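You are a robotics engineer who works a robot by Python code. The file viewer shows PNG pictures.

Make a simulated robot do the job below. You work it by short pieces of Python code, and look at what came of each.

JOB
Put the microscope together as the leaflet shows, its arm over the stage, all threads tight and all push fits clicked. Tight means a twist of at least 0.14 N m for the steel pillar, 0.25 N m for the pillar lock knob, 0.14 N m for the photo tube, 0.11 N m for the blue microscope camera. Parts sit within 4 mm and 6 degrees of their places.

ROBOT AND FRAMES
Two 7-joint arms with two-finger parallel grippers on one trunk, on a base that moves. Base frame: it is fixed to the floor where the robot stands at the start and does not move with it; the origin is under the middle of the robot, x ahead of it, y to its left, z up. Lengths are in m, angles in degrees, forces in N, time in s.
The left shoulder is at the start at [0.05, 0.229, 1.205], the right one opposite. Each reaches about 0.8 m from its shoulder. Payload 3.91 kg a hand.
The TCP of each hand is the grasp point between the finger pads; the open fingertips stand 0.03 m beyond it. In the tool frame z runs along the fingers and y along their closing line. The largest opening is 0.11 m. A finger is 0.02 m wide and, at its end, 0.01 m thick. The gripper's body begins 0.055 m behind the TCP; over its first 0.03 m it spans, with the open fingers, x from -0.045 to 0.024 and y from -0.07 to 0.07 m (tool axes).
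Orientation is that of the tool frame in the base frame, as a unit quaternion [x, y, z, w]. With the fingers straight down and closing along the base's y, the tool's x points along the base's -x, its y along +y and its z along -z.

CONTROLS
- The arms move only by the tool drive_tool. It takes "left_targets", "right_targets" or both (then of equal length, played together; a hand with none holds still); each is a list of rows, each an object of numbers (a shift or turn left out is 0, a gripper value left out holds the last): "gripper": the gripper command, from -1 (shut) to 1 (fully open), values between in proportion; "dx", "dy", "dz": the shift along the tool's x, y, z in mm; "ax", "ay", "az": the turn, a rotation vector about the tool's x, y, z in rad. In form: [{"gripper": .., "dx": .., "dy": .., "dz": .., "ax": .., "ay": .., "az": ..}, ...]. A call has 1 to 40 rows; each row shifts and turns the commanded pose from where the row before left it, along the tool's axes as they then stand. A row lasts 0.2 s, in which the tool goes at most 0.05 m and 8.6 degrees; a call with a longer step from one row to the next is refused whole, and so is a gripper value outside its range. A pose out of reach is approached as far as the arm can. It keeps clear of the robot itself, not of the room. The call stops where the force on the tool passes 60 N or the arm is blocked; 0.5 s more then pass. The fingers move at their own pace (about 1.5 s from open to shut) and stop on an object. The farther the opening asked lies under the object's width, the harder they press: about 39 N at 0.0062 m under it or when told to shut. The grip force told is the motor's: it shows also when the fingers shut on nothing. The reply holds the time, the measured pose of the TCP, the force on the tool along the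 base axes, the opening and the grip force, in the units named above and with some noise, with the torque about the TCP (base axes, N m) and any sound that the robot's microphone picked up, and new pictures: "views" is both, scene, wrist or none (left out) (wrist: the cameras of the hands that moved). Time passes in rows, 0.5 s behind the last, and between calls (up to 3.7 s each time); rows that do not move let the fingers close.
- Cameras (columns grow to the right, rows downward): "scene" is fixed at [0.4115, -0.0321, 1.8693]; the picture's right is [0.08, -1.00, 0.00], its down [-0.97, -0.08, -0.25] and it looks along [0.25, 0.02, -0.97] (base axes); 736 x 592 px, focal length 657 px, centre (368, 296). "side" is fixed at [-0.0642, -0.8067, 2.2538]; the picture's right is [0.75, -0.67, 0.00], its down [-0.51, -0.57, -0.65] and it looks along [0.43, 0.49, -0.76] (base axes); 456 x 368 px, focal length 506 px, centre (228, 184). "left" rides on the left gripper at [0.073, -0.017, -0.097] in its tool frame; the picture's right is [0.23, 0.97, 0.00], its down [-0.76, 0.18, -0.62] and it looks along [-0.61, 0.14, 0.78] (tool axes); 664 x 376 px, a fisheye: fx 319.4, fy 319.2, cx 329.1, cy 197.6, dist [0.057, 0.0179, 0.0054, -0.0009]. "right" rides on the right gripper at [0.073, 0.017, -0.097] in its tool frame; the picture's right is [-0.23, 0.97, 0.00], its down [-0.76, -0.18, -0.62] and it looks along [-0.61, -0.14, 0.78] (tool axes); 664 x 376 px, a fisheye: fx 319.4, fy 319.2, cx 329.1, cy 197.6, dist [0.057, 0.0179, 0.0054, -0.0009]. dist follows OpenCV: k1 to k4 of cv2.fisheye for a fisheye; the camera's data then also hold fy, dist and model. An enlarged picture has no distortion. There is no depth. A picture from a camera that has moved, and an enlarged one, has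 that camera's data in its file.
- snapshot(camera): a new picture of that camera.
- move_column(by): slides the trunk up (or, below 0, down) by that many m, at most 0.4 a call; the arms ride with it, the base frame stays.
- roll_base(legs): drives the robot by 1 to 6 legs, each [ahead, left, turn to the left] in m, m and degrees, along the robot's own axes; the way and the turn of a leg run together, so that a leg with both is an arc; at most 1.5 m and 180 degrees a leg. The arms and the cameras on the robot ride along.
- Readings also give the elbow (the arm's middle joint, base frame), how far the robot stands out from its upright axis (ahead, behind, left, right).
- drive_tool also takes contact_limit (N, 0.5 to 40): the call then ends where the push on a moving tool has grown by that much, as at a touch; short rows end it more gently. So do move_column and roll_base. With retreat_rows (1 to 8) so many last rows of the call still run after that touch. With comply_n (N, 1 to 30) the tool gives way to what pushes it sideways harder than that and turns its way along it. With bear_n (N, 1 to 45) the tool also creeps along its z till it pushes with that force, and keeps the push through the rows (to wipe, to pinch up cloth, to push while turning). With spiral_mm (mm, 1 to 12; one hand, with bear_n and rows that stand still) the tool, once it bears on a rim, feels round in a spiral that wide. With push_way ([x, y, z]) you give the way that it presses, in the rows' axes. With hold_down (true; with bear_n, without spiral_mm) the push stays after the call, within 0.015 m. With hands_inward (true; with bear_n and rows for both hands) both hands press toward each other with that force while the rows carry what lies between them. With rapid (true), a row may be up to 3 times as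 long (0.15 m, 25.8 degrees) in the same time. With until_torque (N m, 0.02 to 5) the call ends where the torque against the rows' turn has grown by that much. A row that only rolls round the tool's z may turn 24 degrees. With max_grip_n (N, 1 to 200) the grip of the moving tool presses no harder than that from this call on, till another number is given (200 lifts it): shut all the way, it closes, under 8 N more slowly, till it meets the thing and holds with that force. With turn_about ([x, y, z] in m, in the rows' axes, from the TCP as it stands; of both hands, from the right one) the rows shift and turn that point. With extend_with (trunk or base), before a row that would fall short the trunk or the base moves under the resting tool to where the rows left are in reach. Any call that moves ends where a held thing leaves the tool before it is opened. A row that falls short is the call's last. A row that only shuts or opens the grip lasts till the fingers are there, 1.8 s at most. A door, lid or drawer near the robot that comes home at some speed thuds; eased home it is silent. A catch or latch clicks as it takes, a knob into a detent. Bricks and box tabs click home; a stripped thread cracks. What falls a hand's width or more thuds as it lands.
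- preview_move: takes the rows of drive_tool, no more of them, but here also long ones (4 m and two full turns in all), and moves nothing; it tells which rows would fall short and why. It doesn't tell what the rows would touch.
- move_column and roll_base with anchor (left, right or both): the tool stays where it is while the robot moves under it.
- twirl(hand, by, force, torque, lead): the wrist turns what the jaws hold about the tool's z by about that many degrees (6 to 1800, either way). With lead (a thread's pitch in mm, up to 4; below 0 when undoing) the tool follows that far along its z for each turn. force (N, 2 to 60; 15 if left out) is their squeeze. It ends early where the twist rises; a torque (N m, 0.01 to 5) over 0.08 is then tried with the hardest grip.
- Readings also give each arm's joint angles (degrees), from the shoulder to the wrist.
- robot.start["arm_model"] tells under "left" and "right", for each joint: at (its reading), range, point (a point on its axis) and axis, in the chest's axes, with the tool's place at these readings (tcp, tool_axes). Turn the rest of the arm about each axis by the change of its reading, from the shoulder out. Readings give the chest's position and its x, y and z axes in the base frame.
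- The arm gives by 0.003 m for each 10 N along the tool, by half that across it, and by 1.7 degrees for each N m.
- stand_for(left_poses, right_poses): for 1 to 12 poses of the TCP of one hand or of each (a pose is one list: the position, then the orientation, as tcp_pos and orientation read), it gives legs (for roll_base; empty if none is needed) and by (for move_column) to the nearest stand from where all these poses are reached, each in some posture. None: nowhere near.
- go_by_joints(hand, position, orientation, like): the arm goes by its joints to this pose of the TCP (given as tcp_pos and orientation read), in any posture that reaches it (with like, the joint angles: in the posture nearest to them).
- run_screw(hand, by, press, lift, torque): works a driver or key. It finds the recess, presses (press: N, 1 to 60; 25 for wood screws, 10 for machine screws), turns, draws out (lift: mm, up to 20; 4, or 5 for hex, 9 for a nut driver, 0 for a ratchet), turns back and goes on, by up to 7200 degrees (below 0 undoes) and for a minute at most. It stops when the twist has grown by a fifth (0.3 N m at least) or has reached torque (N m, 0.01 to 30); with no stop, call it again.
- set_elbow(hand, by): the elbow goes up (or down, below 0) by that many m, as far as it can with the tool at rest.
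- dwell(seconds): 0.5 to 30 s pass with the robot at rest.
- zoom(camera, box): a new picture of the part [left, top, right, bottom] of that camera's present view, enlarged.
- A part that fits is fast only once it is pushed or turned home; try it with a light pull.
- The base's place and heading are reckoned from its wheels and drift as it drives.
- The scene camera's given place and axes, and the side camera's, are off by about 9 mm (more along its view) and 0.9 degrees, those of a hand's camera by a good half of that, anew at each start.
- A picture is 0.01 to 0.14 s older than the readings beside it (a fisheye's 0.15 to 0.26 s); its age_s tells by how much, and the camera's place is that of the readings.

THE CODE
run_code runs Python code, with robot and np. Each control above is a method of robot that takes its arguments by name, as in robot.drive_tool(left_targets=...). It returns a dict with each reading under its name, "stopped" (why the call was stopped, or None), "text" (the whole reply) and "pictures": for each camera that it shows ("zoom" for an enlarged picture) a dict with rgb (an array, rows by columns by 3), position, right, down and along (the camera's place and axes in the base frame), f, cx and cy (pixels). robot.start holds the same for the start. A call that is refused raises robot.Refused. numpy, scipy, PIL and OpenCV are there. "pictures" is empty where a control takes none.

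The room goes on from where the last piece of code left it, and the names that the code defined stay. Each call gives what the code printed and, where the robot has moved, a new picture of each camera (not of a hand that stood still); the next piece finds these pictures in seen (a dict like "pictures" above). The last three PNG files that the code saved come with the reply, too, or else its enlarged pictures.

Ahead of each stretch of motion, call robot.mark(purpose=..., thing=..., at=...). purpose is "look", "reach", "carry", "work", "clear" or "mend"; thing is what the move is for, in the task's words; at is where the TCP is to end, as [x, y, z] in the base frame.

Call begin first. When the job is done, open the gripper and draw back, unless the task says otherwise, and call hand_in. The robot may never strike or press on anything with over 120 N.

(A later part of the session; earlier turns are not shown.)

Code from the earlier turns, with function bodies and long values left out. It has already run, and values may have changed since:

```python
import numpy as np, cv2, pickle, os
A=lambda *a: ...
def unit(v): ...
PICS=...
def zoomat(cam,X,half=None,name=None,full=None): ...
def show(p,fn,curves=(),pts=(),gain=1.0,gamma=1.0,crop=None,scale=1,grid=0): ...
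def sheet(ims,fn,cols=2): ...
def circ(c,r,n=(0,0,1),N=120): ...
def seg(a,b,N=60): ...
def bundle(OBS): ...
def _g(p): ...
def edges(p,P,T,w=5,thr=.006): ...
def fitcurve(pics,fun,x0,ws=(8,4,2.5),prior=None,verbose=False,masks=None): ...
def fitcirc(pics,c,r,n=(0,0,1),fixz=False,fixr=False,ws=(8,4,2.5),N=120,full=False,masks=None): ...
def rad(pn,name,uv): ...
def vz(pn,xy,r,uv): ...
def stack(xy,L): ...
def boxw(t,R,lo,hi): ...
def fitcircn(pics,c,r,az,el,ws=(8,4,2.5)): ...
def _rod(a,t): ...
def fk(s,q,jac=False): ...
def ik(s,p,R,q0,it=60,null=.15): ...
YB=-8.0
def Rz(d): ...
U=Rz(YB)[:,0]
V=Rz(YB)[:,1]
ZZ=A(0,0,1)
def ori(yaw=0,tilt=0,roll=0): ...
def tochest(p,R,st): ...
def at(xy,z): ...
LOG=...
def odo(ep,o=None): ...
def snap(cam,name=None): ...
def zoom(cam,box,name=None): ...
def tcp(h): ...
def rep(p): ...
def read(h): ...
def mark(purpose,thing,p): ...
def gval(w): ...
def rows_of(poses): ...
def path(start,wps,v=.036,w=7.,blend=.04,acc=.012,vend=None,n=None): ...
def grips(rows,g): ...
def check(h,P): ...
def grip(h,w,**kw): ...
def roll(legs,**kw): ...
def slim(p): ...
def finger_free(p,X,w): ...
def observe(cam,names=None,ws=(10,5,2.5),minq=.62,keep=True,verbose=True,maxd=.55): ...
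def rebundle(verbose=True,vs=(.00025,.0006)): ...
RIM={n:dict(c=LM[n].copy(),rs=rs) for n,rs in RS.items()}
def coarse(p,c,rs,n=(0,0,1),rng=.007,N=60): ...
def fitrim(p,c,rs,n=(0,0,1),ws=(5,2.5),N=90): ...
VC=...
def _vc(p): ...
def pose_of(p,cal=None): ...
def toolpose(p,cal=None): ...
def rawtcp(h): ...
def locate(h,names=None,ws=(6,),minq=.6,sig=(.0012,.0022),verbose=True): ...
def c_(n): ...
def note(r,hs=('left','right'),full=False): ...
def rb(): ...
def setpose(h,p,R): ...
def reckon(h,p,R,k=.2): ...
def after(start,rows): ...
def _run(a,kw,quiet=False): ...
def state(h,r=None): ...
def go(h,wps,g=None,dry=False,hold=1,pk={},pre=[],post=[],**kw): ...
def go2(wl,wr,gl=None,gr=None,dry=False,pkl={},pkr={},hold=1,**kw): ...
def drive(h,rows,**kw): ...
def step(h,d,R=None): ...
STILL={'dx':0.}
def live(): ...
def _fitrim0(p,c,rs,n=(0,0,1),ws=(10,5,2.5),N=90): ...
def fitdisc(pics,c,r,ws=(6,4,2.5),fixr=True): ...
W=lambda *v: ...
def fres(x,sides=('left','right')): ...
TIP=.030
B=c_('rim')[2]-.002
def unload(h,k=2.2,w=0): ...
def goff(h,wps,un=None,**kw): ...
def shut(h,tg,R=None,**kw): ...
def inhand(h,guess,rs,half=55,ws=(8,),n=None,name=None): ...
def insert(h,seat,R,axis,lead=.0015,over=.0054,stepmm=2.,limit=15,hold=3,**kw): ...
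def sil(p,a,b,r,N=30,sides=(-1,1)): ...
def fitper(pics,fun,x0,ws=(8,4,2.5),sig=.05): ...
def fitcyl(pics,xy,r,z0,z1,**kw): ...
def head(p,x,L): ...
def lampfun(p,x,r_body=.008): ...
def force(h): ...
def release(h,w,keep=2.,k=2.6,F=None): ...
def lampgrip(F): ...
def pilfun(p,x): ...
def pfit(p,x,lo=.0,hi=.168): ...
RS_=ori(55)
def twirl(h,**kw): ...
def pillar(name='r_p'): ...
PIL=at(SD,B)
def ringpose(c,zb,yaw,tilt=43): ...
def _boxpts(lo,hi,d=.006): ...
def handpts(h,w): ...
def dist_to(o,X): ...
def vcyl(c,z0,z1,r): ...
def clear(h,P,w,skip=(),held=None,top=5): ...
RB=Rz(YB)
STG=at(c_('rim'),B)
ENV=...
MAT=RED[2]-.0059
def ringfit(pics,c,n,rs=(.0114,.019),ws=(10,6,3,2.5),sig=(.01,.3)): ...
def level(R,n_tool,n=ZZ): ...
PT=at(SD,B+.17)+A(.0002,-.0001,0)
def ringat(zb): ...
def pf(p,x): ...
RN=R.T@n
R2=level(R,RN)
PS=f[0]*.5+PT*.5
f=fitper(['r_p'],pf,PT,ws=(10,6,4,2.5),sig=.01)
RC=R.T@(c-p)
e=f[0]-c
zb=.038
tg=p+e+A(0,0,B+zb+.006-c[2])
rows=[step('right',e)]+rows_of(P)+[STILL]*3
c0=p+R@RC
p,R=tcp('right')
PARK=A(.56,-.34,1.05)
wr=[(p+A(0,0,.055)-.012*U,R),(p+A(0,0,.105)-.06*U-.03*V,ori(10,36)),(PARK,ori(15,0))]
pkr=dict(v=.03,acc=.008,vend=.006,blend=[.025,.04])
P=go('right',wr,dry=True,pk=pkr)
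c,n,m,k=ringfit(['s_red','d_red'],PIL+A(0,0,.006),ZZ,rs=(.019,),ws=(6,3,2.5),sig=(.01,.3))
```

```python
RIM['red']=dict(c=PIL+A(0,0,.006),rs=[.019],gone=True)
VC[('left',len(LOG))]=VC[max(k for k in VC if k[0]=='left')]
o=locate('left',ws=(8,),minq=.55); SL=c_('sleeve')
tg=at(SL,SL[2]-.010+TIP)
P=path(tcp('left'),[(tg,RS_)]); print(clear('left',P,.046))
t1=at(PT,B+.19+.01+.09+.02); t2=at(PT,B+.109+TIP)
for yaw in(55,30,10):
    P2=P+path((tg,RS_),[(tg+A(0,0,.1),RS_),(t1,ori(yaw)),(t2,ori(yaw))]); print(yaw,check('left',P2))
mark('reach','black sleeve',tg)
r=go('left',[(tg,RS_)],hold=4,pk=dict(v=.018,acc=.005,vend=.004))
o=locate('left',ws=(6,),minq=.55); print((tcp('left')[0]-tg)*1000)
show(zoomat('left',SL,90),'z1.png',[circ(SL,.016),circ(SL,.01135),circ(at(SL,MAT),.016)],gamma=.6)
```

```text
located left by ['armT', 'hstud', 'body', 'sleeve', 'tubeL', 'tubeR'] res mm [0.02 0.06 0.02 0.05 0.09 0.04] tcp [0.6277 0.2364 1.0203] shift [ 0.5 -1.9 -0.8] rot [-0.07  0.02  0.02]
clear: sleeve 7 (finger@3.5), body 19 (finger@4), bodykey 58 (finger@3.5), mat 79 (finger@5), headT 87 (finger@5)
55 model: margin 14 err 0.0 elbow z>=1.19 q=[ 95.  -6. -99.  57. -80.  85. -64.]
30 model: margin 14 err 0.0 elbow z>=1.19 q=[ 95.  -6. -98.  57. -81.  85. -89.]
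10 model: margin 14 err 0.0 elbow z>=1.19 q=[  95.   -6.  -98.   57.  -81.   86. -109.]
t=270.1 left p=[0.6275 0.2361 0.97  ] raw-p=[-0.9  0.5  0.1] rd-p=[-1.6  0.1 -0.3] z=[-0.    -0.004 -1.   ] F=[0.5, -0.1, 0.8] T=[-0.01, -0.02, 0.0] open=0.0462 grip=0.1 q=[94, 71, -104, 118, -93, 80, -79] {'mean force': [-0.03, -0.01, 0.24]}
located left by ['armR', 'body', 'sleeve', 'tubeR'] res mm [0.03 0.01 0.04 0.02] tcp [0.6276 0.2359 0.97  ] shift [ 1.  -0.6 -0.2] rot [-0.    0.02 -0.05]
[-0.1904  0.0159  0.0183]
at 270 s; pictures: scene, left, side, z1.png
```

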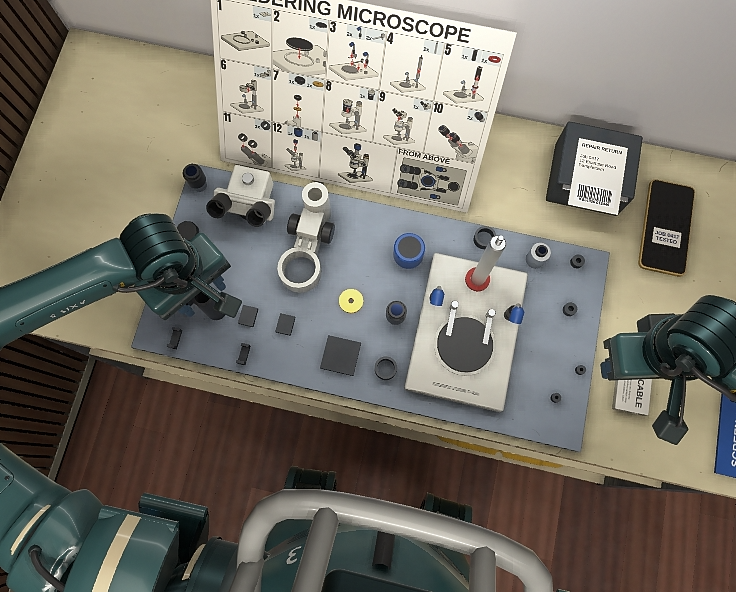

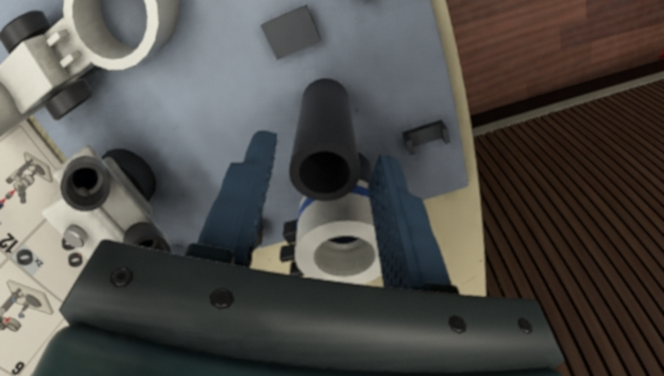

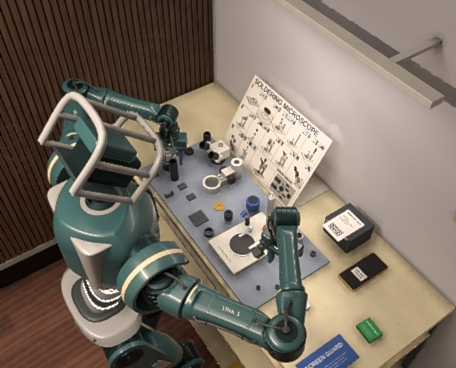

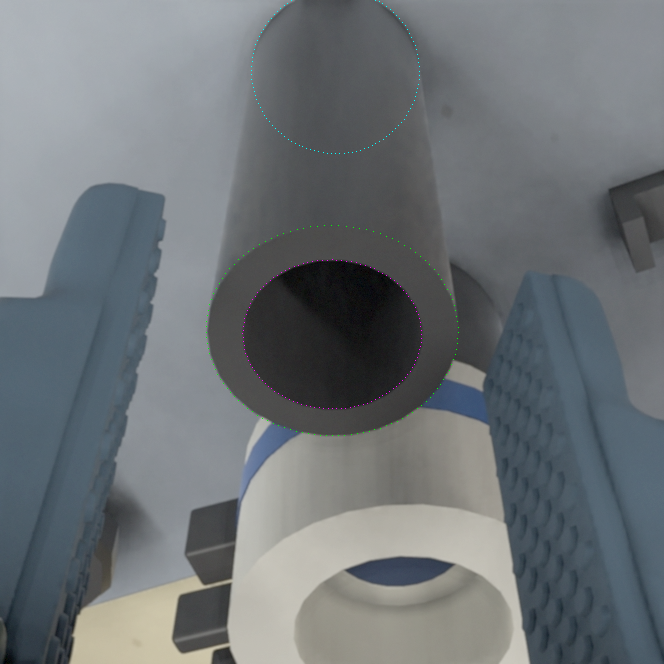

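```python
r=drive('left',[dict(gripper=-1.),STILL]); RIM['sleeve']['gone']=True; ENV.pop('sleeve')
p,R=tcp('left'); STOP_=R.T@(SL-p); SFOOT=R.T@(at(SL,MAT)-p); print(STOP_,SFOOT)
R3=level(ori(30),R.T@ZZ)
def slv(zb): return at(PT,zb)-R3@SFOOT
wl=[(p+A(0,0,.11),R),(slv(B+.212)+.05*V-.01*U,R3),(slv(B+.208),R3),(slv(B+.176),R3)]
pkl=dict(v=.034,acc=.007,vend=.004,blend=[.06,.03,.012])
held=np.concatenate([circ(STOP_+(SFOOT-STOP_)*s_,.016,ZZ,24) for s_ in np.linspace(0,1,12)]+[circ(SFOOT,.0114,ZZ,24)])
P=go('left',wl,dry=True,pk=pkl); print(clear('left',P,.031,held=held,skip=['mat']))
mark('carry','black sleeve',at(PT,B+.109+TIP))
r=go('left',wl,hold=4,pk=pkl)
o=locate('left',[n for n in live() if n not in('ptop','pstud')],ws=(8,),minq=.6); p,R=tcp('left'); print('foot - pillar',(p+R@SFOOT-PT)@RB*1000,'lean',R@unit(STOP_-SFOOT))
zoomat('left',PT,60,'l_s'); zoomat('side',PT+A(0,0,.02),30,'d_s'); zoomat('scene',PT,50,'s_s')
def slf(q,p,R): return [np.r_[sil(q,p+R@STOP_,p+R@SFOOT,.016,60)[0],circ(p+R@SFOOT,.016),circ(p+R@STOP_,.016)],np.r_[sil(q,PIL,PT,.011,100)[0],circ(PT,.0095),circ(PIL+A(0,0,.006),.019)]]
sheet([show(q,None,slf(PICS[q],p,R),gamma=.7,scale=s_) for q,s_ in(('l_s',1),('s_s',1),('d_s',1.6))],'z1.png')
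```

```text
t=271.1 left p=[0.6273 0.2363 0.97  ] raw-p=[-1.   1.3  0.2] rd-p=[-1.4 -0.1 -0.3] z=[ 0.  0. -1.] F=[-0.2, 0.2, 0.6] T=[0.0, -0.03, 0.01] open=0.0306 grip=39.1 q=[94, 71, -104, 118, -93, 81, -78] {'mean force': [-0.17, 0.03, 0.25]}
[-0.0001 -0.0006  0.0201] [-0.     -0.0005  0.1099]
25 rows; every row is in reach model: margin 12 err 0.0 elbow z>=1.19 q=[ 113.  -10. -102.   47.  -63.   95.  -96.]
clear: pillar 6 (held@24), pstud 7 (held@21.5), body 18 (held@0), bodykey 49 (held@0), headT 90 (body@0)
t=276.8 left p=[ 0.7064 -0.1647  1.1669] raw-p=[-0.4 -0.1  0.1] rd-p=[ 0.6  0.3 -1.4] z=[-0.003  0.003 -1.   ] F=[0.2, 0.5, -1.5] T=[0.01, 0.01, 0.0] open=0.0306 grip=39.2 q=[108, -9, -90, 46, -74, 100, -94] {'mean force': [-0.2, 0.13, -0.42]}
located left by ['epA', 'cupA', 'cupB', 'ptube', 'cam', 'ptubeS', 'knobCL'] res mm [0.27 0.07 0.04 0.07 0.16 0.06 0.11] tcp [ 0.707  -0.1648  1.1671] shift [1.  0.  0.1] rot [-0.02  0.04 -0.04]
foot - pillar [-0.0937  0.2008  6.212 ] lean [ 0.0052 -0.0028  1.    ]
at 277 s; pictures: scene, left, side, z1.png
```

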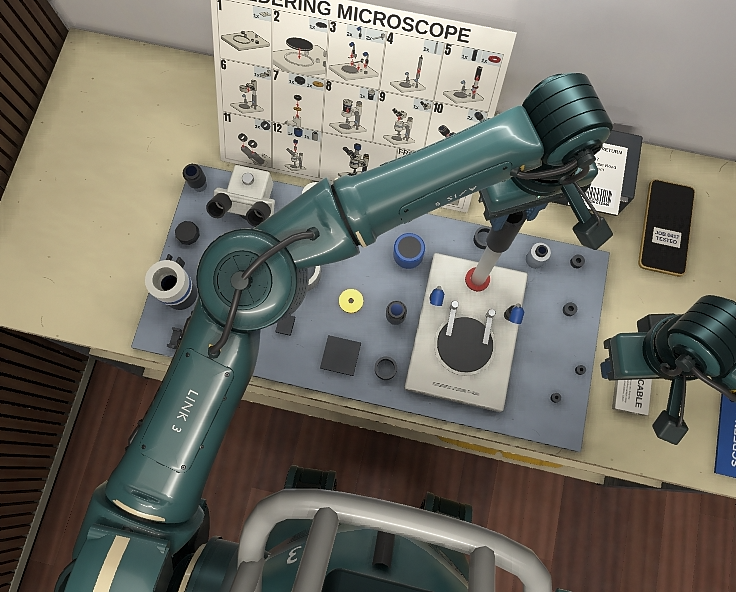

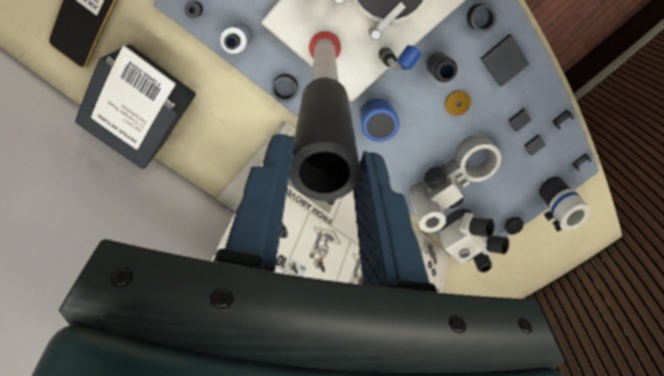

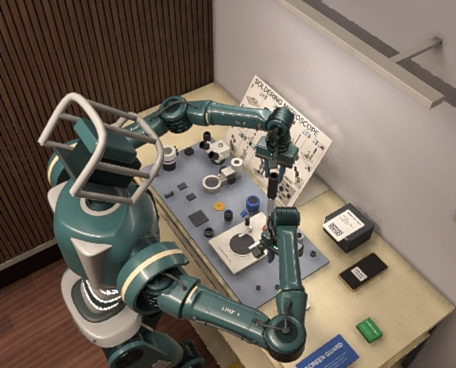

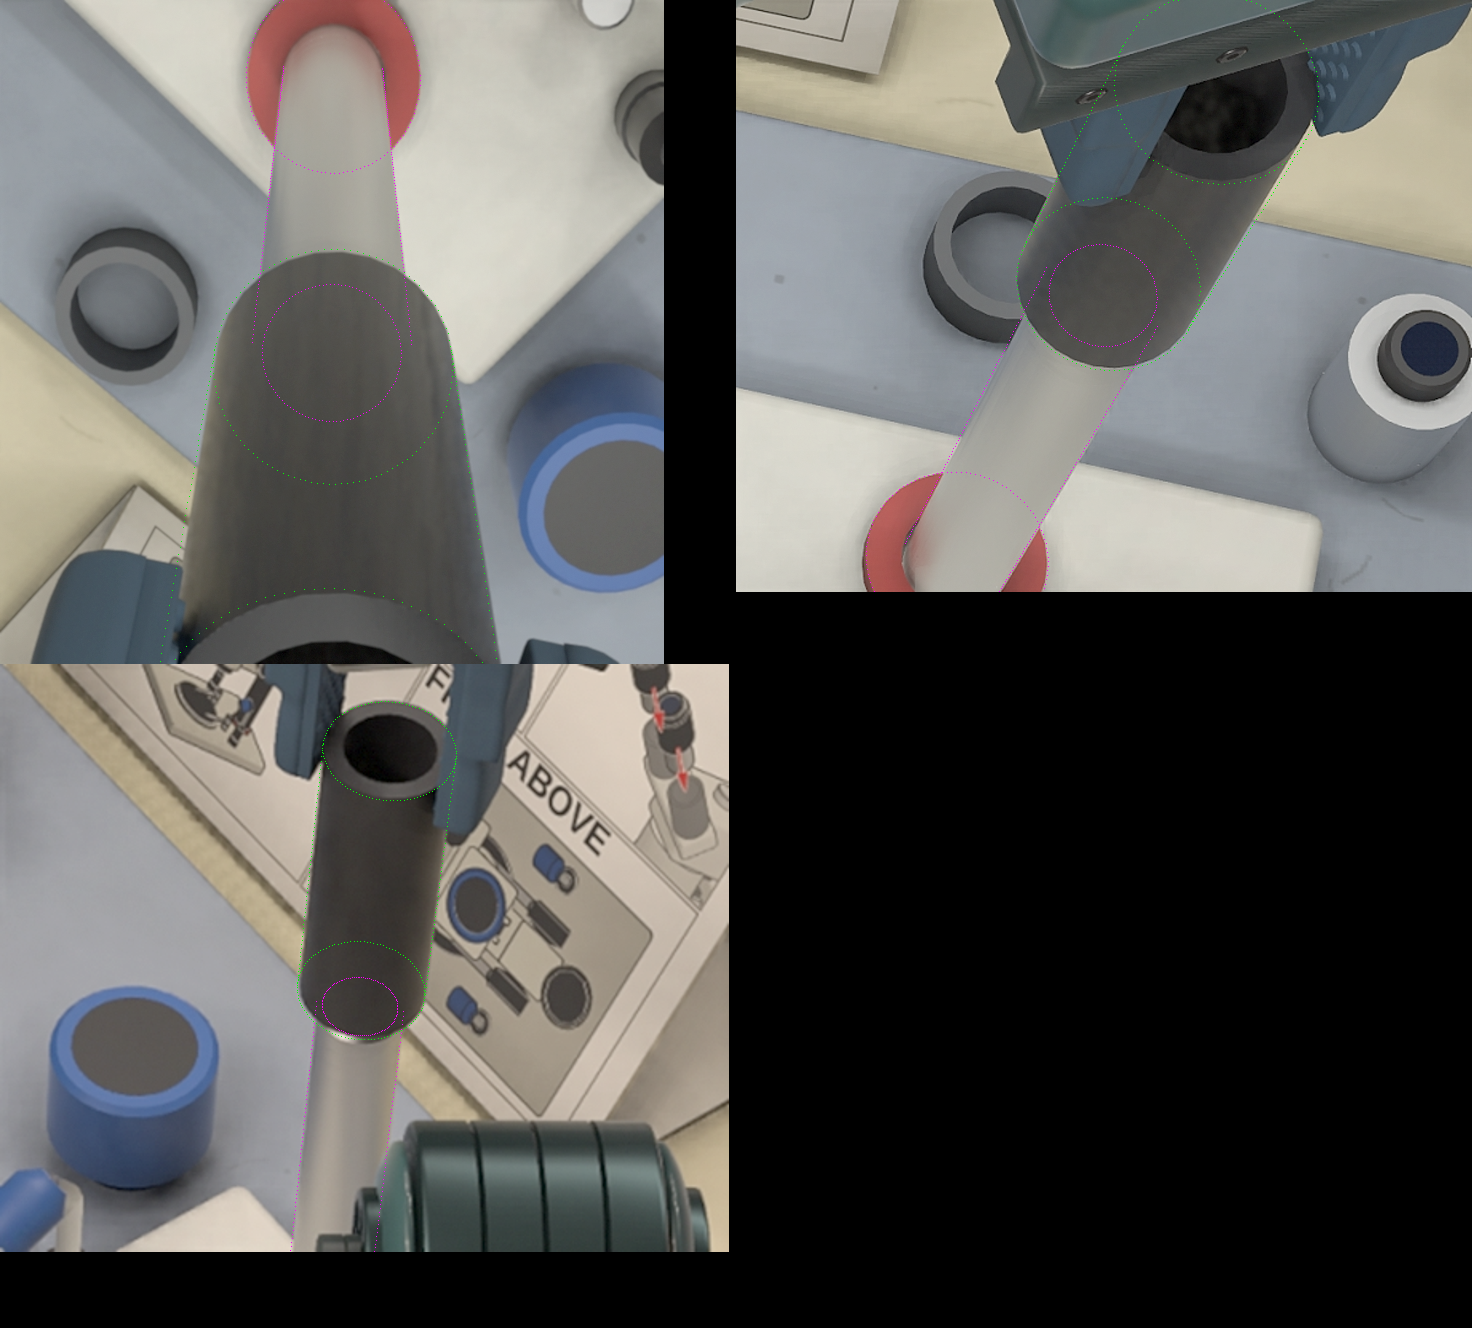

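```python
def slide(h,tg,R,first=.012,limit=6,hold=3,lat=None,**kw):
    p,R0=tcp(h); e=A(tg)-p; p1=p+A(e[0],e[1],-.0015); n1=int(round(first/.002)); D=p1[2]-tg[2]-n1*.002; n2=int(np.ceil(D/.005)); dn=R.T@(-ZZ)
    mk=lambda d:dict(dx=dn[0]*d,dy=dn[1]*d,dz=dn[2]*d)
    return drive(h,[step(h,p1-p,R)]+[mk(2.)]*n1+[mk(D*1000/n2)]*n2+[STILL]*hold,contact_limit=limit,**kw)
tg=slv(B+.109+.010-.09); print(tg)
r=slide('left',tg,R3)
p,R=tcp('left'); print((p-tg)*1000); show(snap('left'),'z1.png')
```

```text
[ 0.7065 -0.1647  1.0199]
t=284.4 left p=[ 0.7068 -0.1644  1.0196] raw-p=[ 1.1  1.2 -1.2] rd-p=[ 0.   0.5 -1.2] z=[ 0.002 -0.003 -1.   ] F=[-2.2, -0.2, 1.4] T=[0.07, 0.12, -0.03] open=0.0306 grip=38.5 q=[96, -6, -99, 58, -80, 85, -88] {'mean force': [-2.56, 0.13, 0.48]}
[ 0.27    0.2912 -0.2994]
at 284 s; pictures: scene, left, side, z1.png
```

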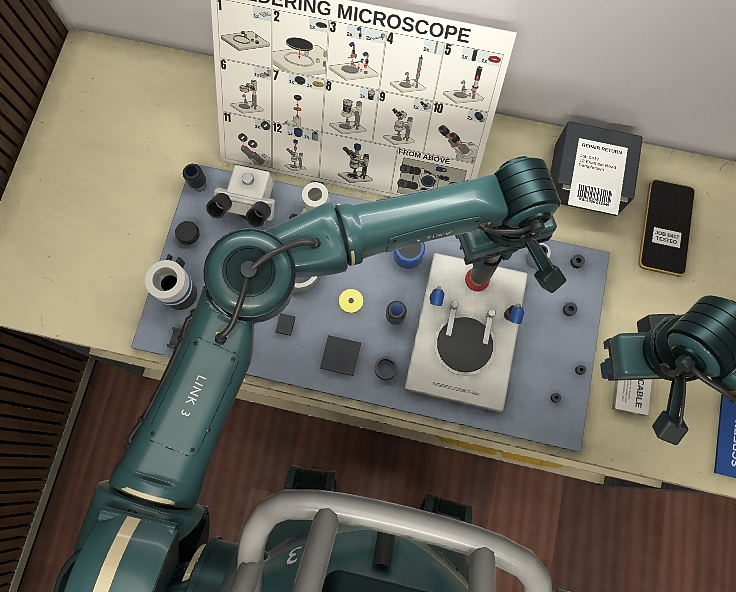

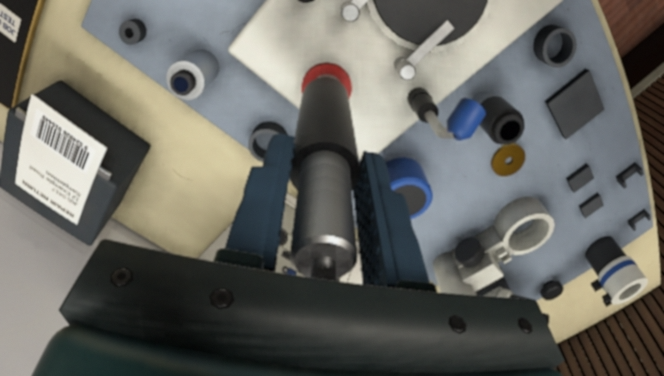

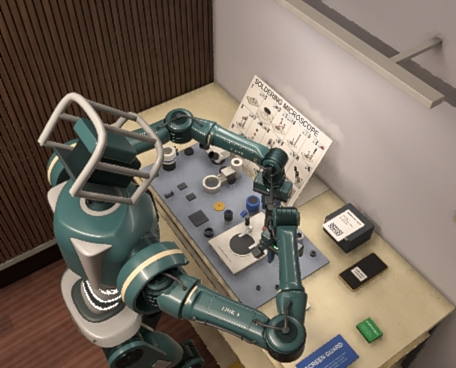

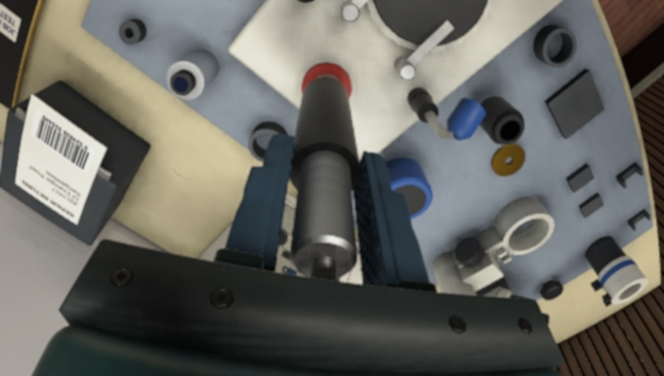

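```python
AT,AR=c_('armT'),c_('armR'); d=AT-AR; ayaw=np.degrees(np.arctan2(d[1],d[0]))-YB; print('arm yaw from bench',ayaw,np.linalg.norm(d[:2]))
RA=ori(ayaw); tg=at(AT,AT[2]-.045+TIP)
pre,p,R=release('left',.042,keep=0)
wl=[(at(p,1.115),R),(at(AT,1.03)-.03*V,RA),(at(AT,.985),RA),(tg,RA)]; pkl=dict(v=.032,acc=.008,vend=.004,blend=[.02,.04,.02])
P=go('left',wl,dry=True,pre=pre,pk=pkl); print(clear('left',P[:12],.042)); print(clear('left',P[10:],.056))
mark('clear','black sleeve',at(p,1.11))
r=go('left',wl[:1],pre=pre+[STILL],hold=0,pk=dict(v=.028,acc=.008,vend=.05))
mark('reach','focus arm',tg)
r=go('left',wl[1:],g=[(.15,.056)],hold=4,pk=dict(v=.032,acc=.012,vend=.004,blend=[.04,.02]))
o=locate('left',ws=(8,),minq=.55); print((tcp('left')[0]-tg)*1000)
zoomat('scene',PIL+A(0,0,.08),60,'s_s'); zoomat('side',PIL+A(0,0,.1),30,'d_s')
f=fitcirc(['s_s','d_s'],at(PT,B+.096),.016,fixr=True); print('sleeve top',f,f[0][2]-B)
sheet([show(q,None,[circ(at(PT,B+.096),.016),circ(PIL+A(0,0,.006),.016)],gamma=.7,scale=s_) for q,s_ in(('s_s',1),('d_s',1.6))],'z1.png')
```

```text
arm yaw from bench -1.7215026420802353 0.10498315719867697
24 rows; every row is in reach model: margin 17 err 0.0 elbow z>=1.17 q=[  83.   28.  -96.   65.  -91.   79. -145.]
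clear: pstud 4 (body@0), pillar 9 (finger@0), sockLLhead 48 (finger@0), sockLLstem 50 (finger@0), sockLRstem 62 (finger@0)
clear: armT 8 (finger@6.5), armB 8 (finger@8), headT 17 (finger@7), mat 29 (finger@11), head 33 (finger@8)
t=286.9 left p=[ 0.7065 -0.1645  1.1147] raw-p=[-1.  -0.1 -1. ] rd-p=[-1.1 -1.5 -1.9] z=[ 0.002 -0.005 -1.   ] F=[-0.1, -0.6, 0.6] T=[0.05, 0.0, 0.0] open=0.0425 grip=0.1 q=[104, -6, -93, 54, -76, 94, -91] 
t=291.4 left p=[0.8034 0.0943 0.9205] raw-p=[-1.   1.1  1. ] rd-p=[-0.7  0.7 -1.2] z=[ 0.002  0.006 -1.   ] F=[-0.2, 0.2, -0.2] T=[0.01, -0.03, -0.02] open=0.0567 grip=0.0 q=[86, 28, -101, 65, -88, 77, -144] {'mean force': [0.15, -0.21, -0.11]}
located left by ['epB', 'armT', 'hstud', 'tubeR'] res mm [0.05 0.06 0.06 0.02] tcp [0.8031 0.094  0.9205] shift [ 0.6 -1.4 -1. ] rot [-0.05 -0.01 -0.12]
[-0.6226  0.0205  0.2626]
sleeve top (array([ 0.7071, -0.166 ,  0.9761]), np.float64(0.016), 0.44, 184) 0.09512504223306462
at 291 s; pictures: scene, left, side, z1.png
```

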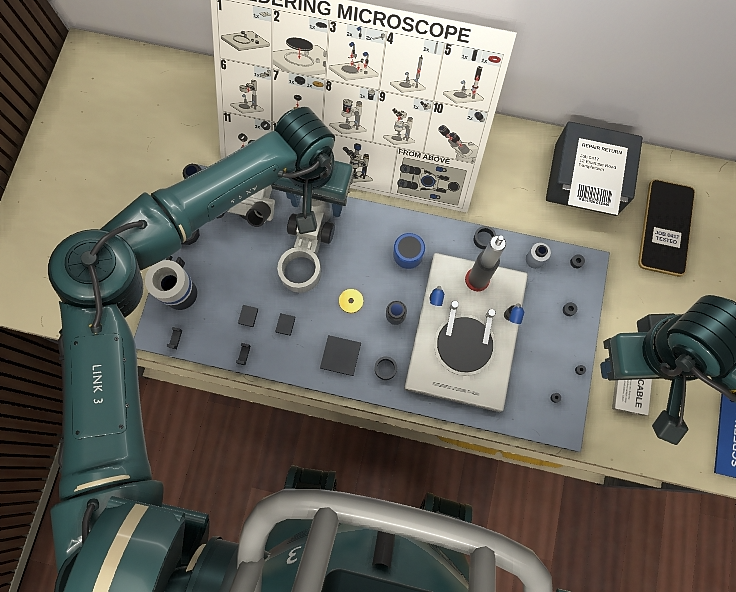

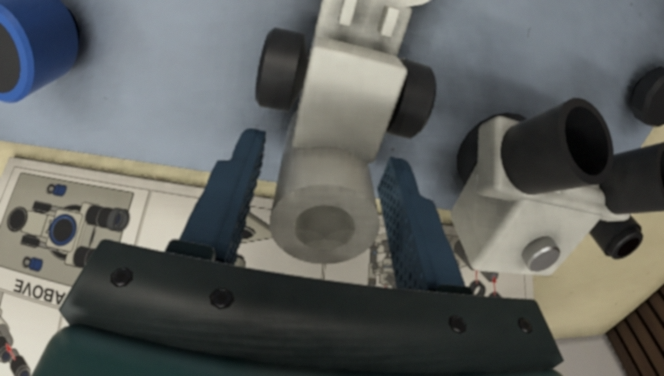

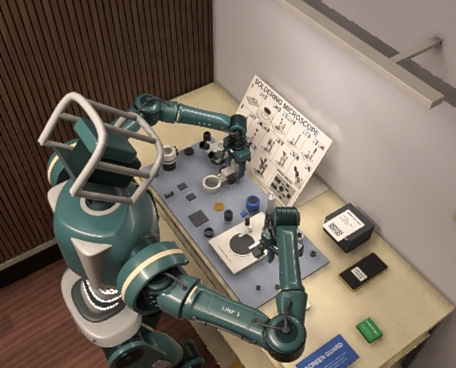

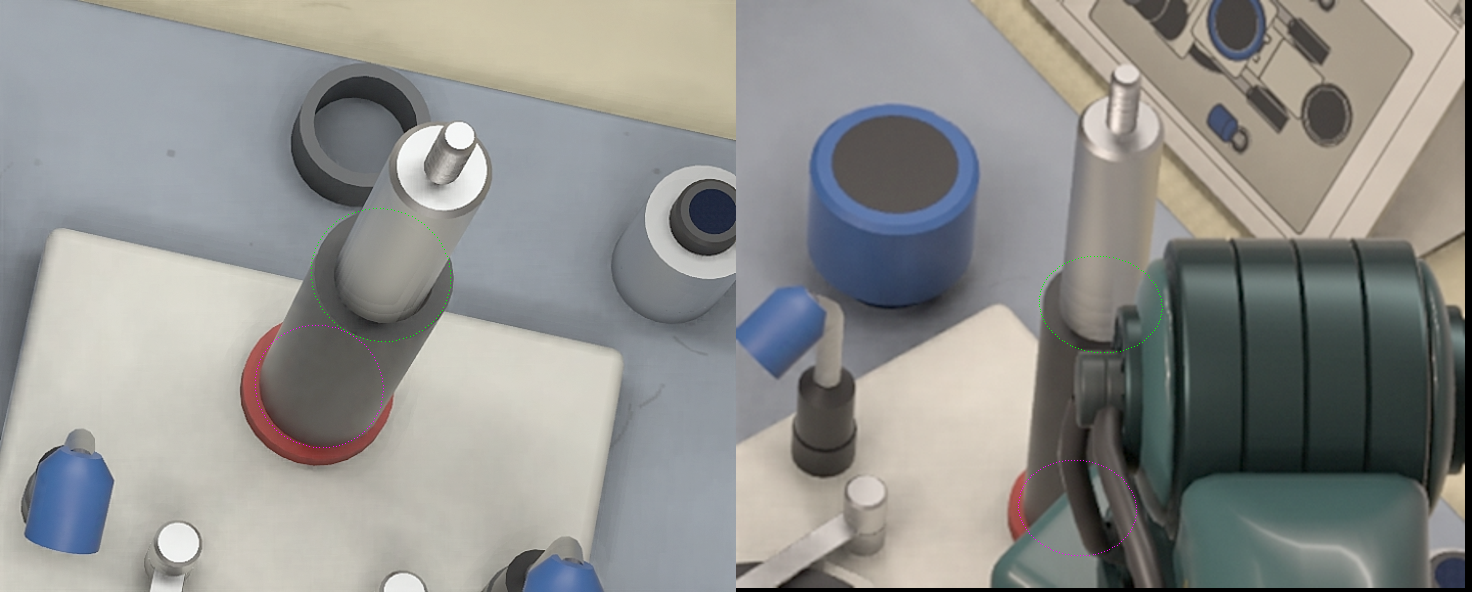

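```python
ENV['sleeve']=vcyl(PIL,B,B+.096,.016)
r=drive('left',[step('left',tg-tcp('left')[0],RA),dict(gripper=-1.),STILL,STILL])
o=locate('left',['epB','hstud','tubeR','tubeL'],ws=(6,),minq=.55); p,R=tcp('left')
o=observe('scene',['armR'],ws=(6,),keep=False); o2=observe('left',['armT'],ws=(6,),keep=False)
ARc=o['armR'][1]; ATc=o2['armT'][1]
A_T=R.T@(ATc-p); A_R=R.T@(ARc-p); A_Z=R.T@ZZ; A_F=A_T-A_Z*.075; print(A_T,A_R,A_Z)
for n in('armT','armR'): RIM[n]['gone']=True
for n in('armT','armR','armB'): ENV.pop(n)
def armR(A_T,A_R,A_Z):
    u=A_T-A_R; u=unit(u-(u@A_Z)*A_Z); return RB@np.c_[u,np.cross(A_Z,u),A_Z].T
R4=armR(A_T,A_R,A_Z)
def armat(zb): return at(PT,zb)-R4@A_F
wl=[(p+A(0,0,.10),R),(armat(B+.213)+.05*V+.01*U,R4),(armat(B+.208),R4),(armat(B+.176),R4)]
pkl=dict(v=.03,acc=.006,vend=.004,blend=[.06,.03,.012])
ua=unit(A_T-A_R-((A_T-A_R)@A_Z)*A_Z); va=np.cross(A_Z,ua)
held=np.r_[circ(A_F,.02,A_Z,24),circ(A_F,.011,A_Z,24),circ(A_R-A_Z*.03,.033,A_Z,30),circ(A_R,.033,A_Z,30),circ(A_F-.04*ua+.036*va+.03*A_Z,.016,va,20),circ(A_F-.04*ua-.036*va+.03*A_Z,.016,va,20),seg(A_F-.02*ua+.018*va,A_F-.08*ua+.018*va,10),seg(A_F-.02*ua-.018*va,A_F-.08*ua-.018*va,10)]
P=go('left',wl,dry=True,pk=pkl); print(clear('left',P,.039,held=held,skip=['mat']))
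mark('carry','focus arm',armat(B+.096))
r=go('left',wl,hold=4,pk=pkl)
o=locate('left',[n for n in live() if n not in('ptop','pstud')],ws=(8,),minq=.6); p,R=tcp('left')
print('foot - pillar',(p+R@A_F-PT)@RB*1000,'lean',R@A_Z,'ring',(p+R@A_R-STG)@RB*1000)
zoomat('left',PT+A(0,0,.04),110,'l_s'); zoomat('side',PT+A(0,0,.03)-.04*U,38,'d_s'); zoomat('scene',PT-.05*U+A(0,0,.03),75,'s_s')
def arf(q,p,R): return [np.r_[sil(q,p+R@A_T,p+R@A_F,.02,60)[0],circ(p+R@A_F,.02),circ(p+R@A_T,.02),circ(p+R@A_T,.011),circ(p+R@A_R,.026),circ(p+R@A_R,.033)],np.r_[sil(q,PIL,PT,.011,100)[0],circ(PT,.0095)]]
sheet([show(q,None,arf(PICS[q],p,R),gamma=.8,scale=s_) for q,s_ in(('l_s',1),('s_s',1),('d_s',1.6))],'z1.png')
```

```text
t=292.7 left p=[0.8033 0.0944 0.9201] raw-p=[-1.5  1.6 -0.5] rd-p=[-1.   0.5 -1.6] z=[ 0.003 -0.001 -1.   ] F=[-0.1, -1.0, -0.4] T=[0.07, 0.0, 0.03] open=0.0398 grip=39.6 q=[85, 28, -101, 66, -88, 76, -145] {'mean force': [0.06, -0.17, 0.05]}
located left by ['epB', 'hstud', 'tubeR'] res mm [0.02 0.04 0.06] tcp [0.8034 0.0943 0.9198] shift [ 1.6 -1.7  0.2] rot [ 0.   -0.07 -0.04]
scene armR(0.0,0.1;0.97)
left armT(0.2,0.2;0.78)
[-0.0006 -0.0001 -0.0155] [ 0.1047 -0.0004  0.029 ] [-0.0047 -0.0008 -1.    ]
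23 rows; every row is in reach model: margin 15 err 0.0 elbow z>=1.17 q=[ 107.   -7.  -99.   53.  -70.   91. -122.]
clear: pillar 6 (held@22), pstud 7 (held@19.5), headT 20 (held@0), leaflet 34 (held@0), head 40 (body@0)
t=298.0 left p=[ 0.7064 -0.1651  1.1168] raw-p=[ 0.7 -0.1  0.9] rd-p=[ 1.7 -1.1  2. ] z=[ 0.    -0.005 -1.   ] F=[-0.4, -0.3, -3.3] T=[0.0, -0.16, 0.02] open=0.0398 grip=39.2 q=[104, -7, -92, 53, -77, 95, -121] {'mean force': [0.12, 0.29, -3.48]}
located left by ['washer', 'epA', 'ptube', 'ptubeS'] res mm [0.08 0.17 0.08 0.11] tcp [ 0.7078 -0.1658  1.1176] shift [ 0.8 -0.5 -0. ] rot [ 0.08  0.03 -0.05]
foot - pillar [ 1.3945 -0.6921  7.0865] lean [0.0054 0.0027 1.    ] ring [  1.5951  -0.4498 207.6566]
at 298 s; pictures: scene, left, side, z1.png
```

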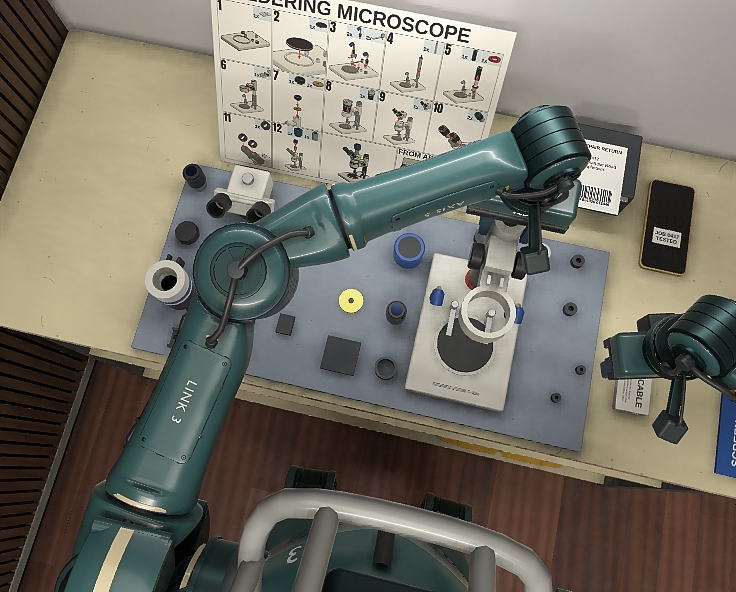

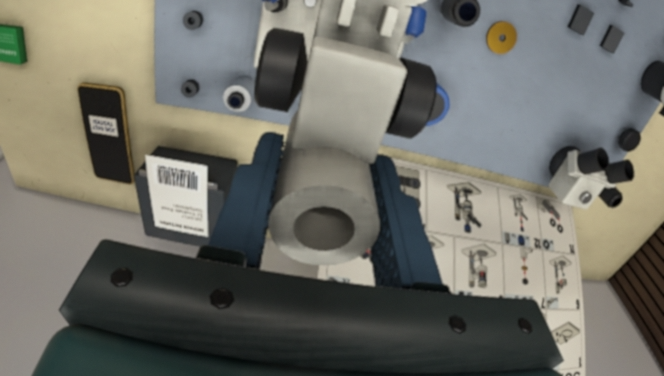

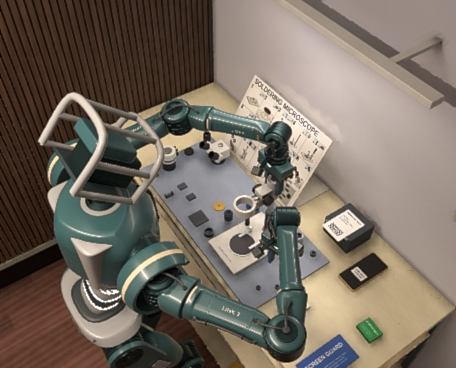

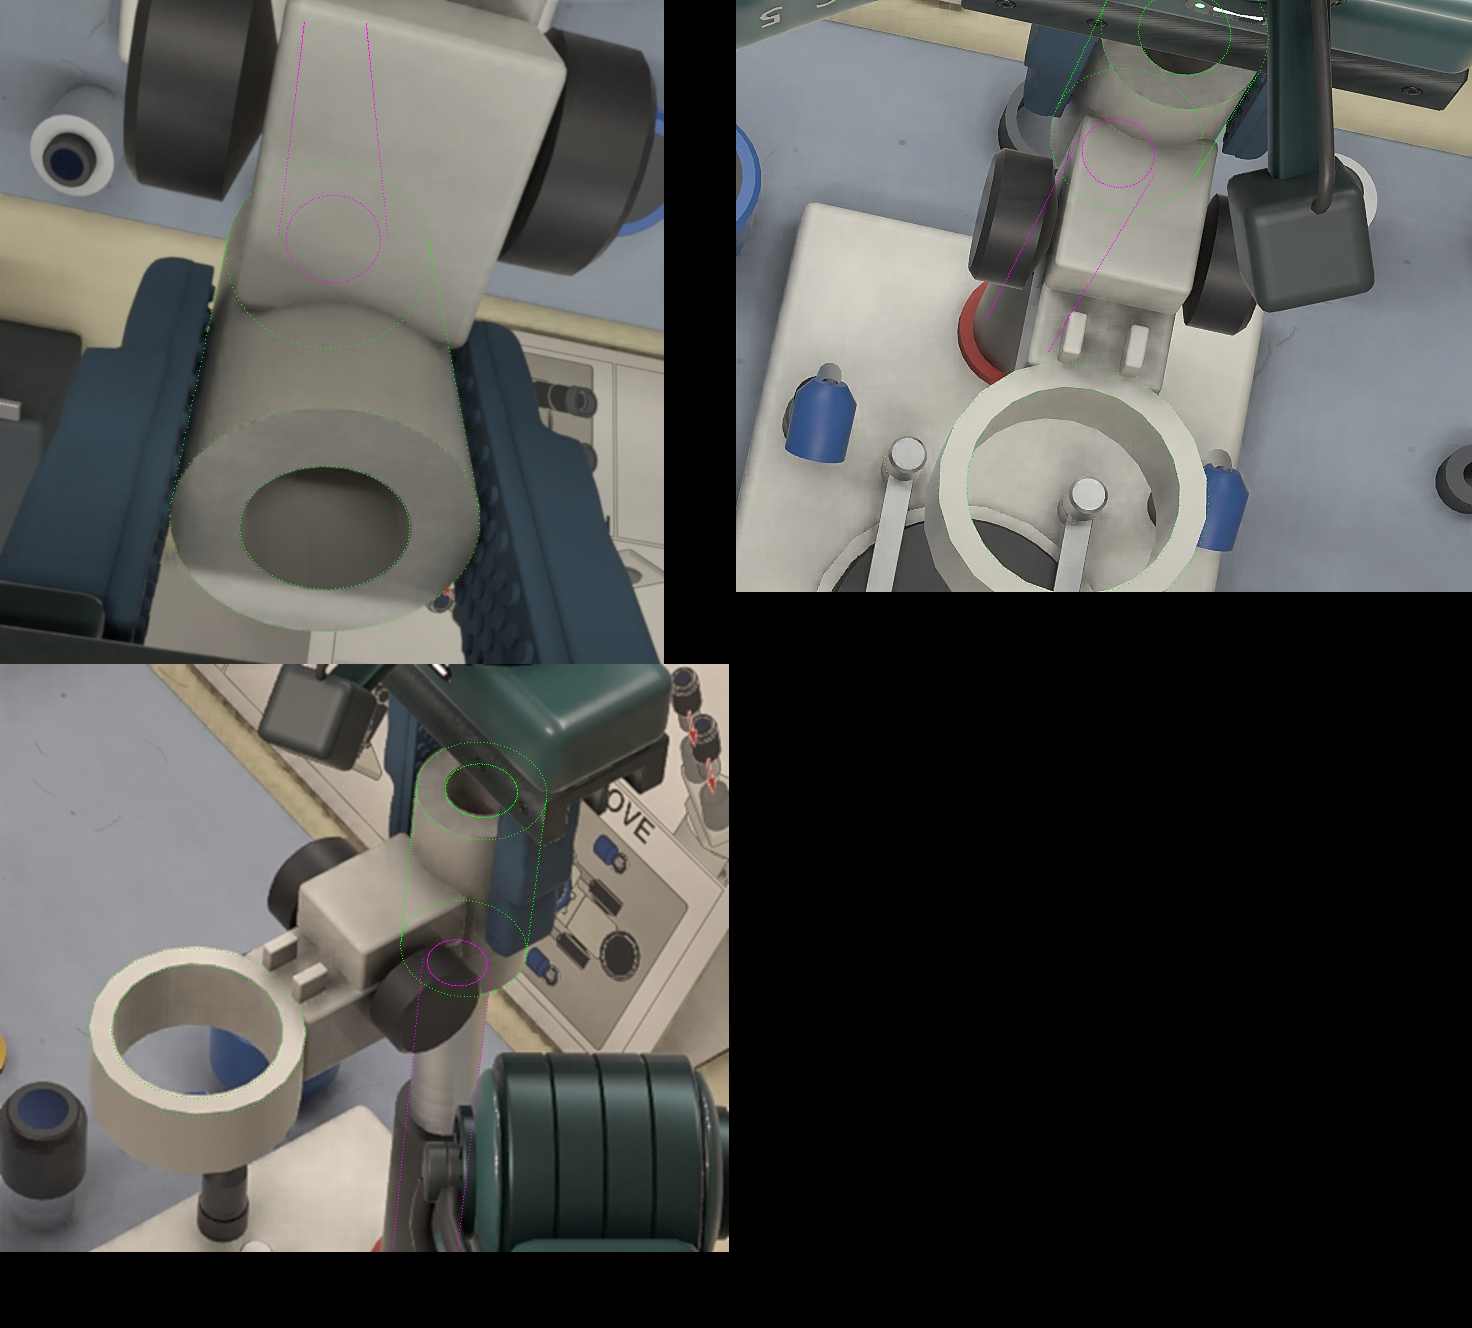

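```python
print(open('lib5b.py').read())
print('A_T',A_T,'A_R',A_R,'A_F',A_F,'A_Z',A_Z); print(R4); print(armat(B+.096), armat(B+.177)); print(tcp('left'))
print({k:(v['c'],v.get('rs'),v.get('gone')) for k,v in RIM.items()})
print(list(ENV.keys()))
state('left'); state('right')
```

```text
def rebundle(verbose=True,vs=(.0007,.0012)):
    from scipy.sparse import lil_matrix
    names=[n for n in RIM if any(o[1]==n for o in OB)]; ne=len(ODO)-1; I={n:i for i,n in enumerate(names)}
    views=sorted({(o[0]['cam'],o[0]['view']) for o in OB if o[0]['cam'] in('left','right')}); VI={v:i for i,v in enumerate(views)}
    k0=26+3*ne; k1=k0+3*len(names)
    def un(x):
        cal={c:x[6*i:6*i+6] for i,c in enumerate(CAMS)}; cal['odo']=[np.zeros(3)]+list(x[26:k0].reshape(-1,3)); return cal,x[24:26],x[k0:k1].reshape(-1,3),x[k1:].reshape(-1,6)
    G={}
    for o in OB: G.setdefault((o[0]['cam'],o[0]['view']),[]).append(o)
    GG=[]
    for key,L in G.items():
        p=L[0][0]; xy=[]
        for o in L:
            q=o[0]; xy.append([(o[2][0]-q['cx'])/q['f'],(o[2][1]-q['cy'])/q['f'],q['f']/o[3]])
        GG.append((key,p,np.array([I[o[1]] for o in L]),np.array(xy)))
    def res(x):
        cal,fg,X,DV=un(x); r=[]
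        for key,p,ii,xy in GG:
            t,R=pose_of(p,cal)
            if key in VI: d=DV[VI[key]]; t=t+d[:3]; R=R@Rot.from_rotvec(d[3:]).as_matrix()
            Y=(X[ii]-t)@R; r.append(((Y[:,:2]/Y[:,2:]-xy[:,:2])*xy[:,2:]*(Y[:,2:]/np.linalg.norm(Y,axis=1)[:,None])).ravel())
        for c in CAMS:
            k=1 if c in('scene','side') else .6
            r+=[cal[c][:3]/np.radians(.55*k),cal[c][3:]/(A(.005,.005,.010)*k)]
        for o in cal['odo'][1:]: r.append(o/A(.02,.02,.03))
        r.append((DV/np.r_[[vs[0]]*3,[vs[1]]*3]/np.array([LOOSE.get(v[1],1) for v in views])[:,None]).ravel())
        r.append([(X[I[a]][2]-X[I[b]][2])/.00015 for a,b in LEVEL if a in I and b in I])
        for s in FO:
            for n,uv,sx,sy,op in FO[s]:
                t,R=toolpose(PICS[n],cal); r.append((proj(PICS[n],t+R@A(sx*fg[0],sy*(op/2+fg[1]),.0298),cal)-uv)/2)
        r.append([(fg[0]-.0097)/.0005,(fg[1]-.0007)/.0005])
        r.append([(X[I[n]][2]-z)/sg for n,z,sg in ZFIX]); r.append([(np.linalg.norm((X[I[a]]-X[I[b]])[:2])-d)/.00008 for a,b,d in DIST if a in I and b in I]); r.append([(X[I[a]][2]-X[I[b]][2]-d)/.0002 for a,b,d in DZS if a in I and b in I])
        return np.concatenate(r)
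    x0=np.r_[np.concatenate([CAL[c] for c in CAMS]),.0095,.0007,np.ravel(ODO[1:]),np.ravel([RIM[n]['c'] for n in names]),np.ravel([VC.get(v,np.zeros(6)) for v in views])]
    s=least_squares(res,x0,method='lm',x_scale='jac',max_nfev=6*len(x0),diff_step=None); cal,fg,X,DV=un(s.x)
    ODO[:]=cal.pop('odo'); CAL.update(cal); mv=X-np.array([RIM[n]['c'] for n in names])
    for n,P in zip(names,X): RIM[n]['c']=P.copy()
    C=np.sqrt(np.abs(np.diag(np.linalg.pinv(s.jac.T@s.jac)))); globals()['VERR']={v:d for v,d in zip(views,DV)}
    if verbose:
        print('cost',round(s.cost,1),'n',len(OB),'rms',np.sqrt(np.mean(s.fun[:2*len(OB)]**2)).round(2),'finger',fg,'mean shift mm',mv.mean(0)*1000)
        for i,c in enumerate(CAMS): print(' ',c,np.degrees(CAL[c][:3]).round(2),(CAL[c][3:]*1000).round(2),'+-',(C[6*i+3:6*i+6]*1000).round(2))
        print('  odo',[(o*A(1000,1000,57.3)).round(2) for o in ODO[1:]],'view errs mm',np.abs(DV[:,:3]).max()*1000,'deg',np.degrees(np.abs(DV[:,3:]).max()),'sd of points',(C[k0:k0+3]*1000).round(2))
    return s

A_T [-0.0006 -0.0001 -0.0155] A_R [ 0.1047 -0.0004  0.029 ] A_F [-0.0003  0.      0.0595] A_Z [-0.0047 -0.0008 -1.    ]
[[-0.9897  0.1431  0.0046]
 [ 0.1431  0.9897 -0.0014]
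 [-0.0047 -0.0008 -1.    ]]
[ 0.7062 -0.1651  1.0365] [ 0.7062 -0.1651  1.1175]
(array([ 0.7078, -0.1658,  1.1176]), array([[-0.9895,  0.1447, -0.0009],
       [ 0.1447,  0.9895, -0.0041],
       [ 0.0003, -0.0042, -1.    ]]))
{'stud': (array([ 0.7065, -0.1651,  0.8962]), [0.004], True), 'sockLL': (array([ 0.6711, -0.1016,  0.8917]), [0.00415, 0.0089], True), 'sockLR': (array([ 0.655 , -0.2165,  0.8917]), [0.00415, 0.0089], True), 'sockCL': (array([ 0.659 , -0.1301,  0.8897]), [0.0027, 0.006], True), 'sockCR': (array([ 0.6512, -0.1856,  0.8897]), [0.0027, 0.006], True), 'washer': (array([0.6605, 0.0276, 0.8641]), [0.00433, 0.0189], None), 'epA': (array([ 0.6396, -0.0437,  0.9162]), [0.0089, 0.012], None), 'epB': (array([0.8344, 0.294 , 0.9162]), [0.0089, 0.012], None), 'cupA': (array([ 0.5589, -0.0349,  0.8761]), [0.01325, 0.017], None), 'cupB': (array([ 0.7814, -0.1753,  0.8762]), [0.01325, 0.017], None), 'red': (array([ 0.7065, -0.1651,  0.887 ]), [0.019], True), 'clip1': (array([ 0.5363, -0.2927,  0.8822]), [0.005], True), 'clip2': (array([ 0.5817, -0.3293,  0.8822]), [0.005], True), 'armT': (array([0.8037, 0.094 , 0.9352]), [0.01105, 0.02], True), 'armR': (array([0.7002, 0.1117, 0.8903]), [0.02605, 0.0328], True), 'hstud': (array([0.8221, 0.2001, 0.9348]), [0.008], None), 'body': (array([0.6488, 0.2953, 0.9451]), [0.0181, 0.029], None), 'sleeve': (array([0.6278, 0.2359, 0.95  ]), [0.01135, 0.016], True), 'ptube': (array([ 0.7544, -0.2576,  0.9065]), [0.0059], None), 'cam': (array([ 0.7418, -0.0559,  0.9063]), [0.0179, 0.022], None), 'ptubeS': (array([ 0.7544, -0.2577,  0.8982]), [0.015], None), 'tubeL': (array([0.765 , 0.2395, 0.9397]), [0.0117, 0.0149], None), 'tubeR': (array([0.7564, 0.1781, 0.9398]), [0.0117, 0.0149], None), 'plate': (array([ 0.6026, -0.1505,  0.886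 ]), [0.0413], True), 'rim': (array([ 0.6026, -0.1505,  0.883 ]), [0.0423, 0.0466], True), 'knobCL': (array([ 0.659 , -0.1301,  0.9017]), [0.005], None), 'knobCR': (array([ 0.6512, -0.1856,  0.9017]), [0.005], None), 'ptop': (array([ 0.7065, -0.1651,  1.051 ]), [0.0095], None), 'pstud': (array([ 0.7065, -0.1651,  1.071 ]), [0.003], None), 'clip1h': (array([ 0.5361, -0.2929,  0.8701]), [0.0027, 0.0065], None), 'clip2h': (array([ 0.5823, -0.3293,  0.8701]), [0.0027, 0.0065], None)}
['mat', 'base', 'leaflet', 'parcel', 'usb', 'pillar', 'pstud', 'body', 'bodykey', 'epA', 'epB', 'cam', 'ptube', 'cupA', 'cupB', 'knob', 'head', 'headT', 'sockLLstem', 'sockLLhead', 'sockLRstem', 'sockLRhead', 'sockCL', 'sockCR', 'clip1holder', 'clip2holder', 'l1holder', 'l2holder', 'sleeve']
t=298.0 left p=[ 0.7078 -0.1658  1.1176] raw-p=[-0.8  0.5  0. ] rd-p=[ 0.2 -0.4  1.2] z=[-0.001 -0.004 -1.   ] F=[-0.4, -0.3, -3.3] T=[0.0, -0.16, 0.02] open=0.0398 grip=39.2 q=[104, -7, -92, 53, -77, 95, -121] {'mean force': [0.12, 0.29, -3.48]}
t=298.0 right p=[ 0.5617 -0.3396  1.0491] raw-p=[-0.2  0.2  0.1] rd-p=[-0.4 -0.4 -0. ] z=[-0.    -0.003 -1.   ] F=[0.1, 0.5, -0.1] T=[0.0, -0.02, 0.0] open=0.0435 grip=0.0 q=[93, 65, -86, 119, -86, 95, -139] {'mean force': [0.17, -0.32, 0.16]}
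at 298 s; pictures: none, as the robot has not moved
```

```python
p=snap('left'); s=snap('scene'); sd=zoomat('side',at(PT,B+.15),60)
show(p,'z1.png',scale=1.5); show(zoomat('scene',at(STG,B+.1),130),'z2.png'); show(sd,'z3.png')
```

```text
at 298 s; pictures: z1.png, z2.png, z3.png
```

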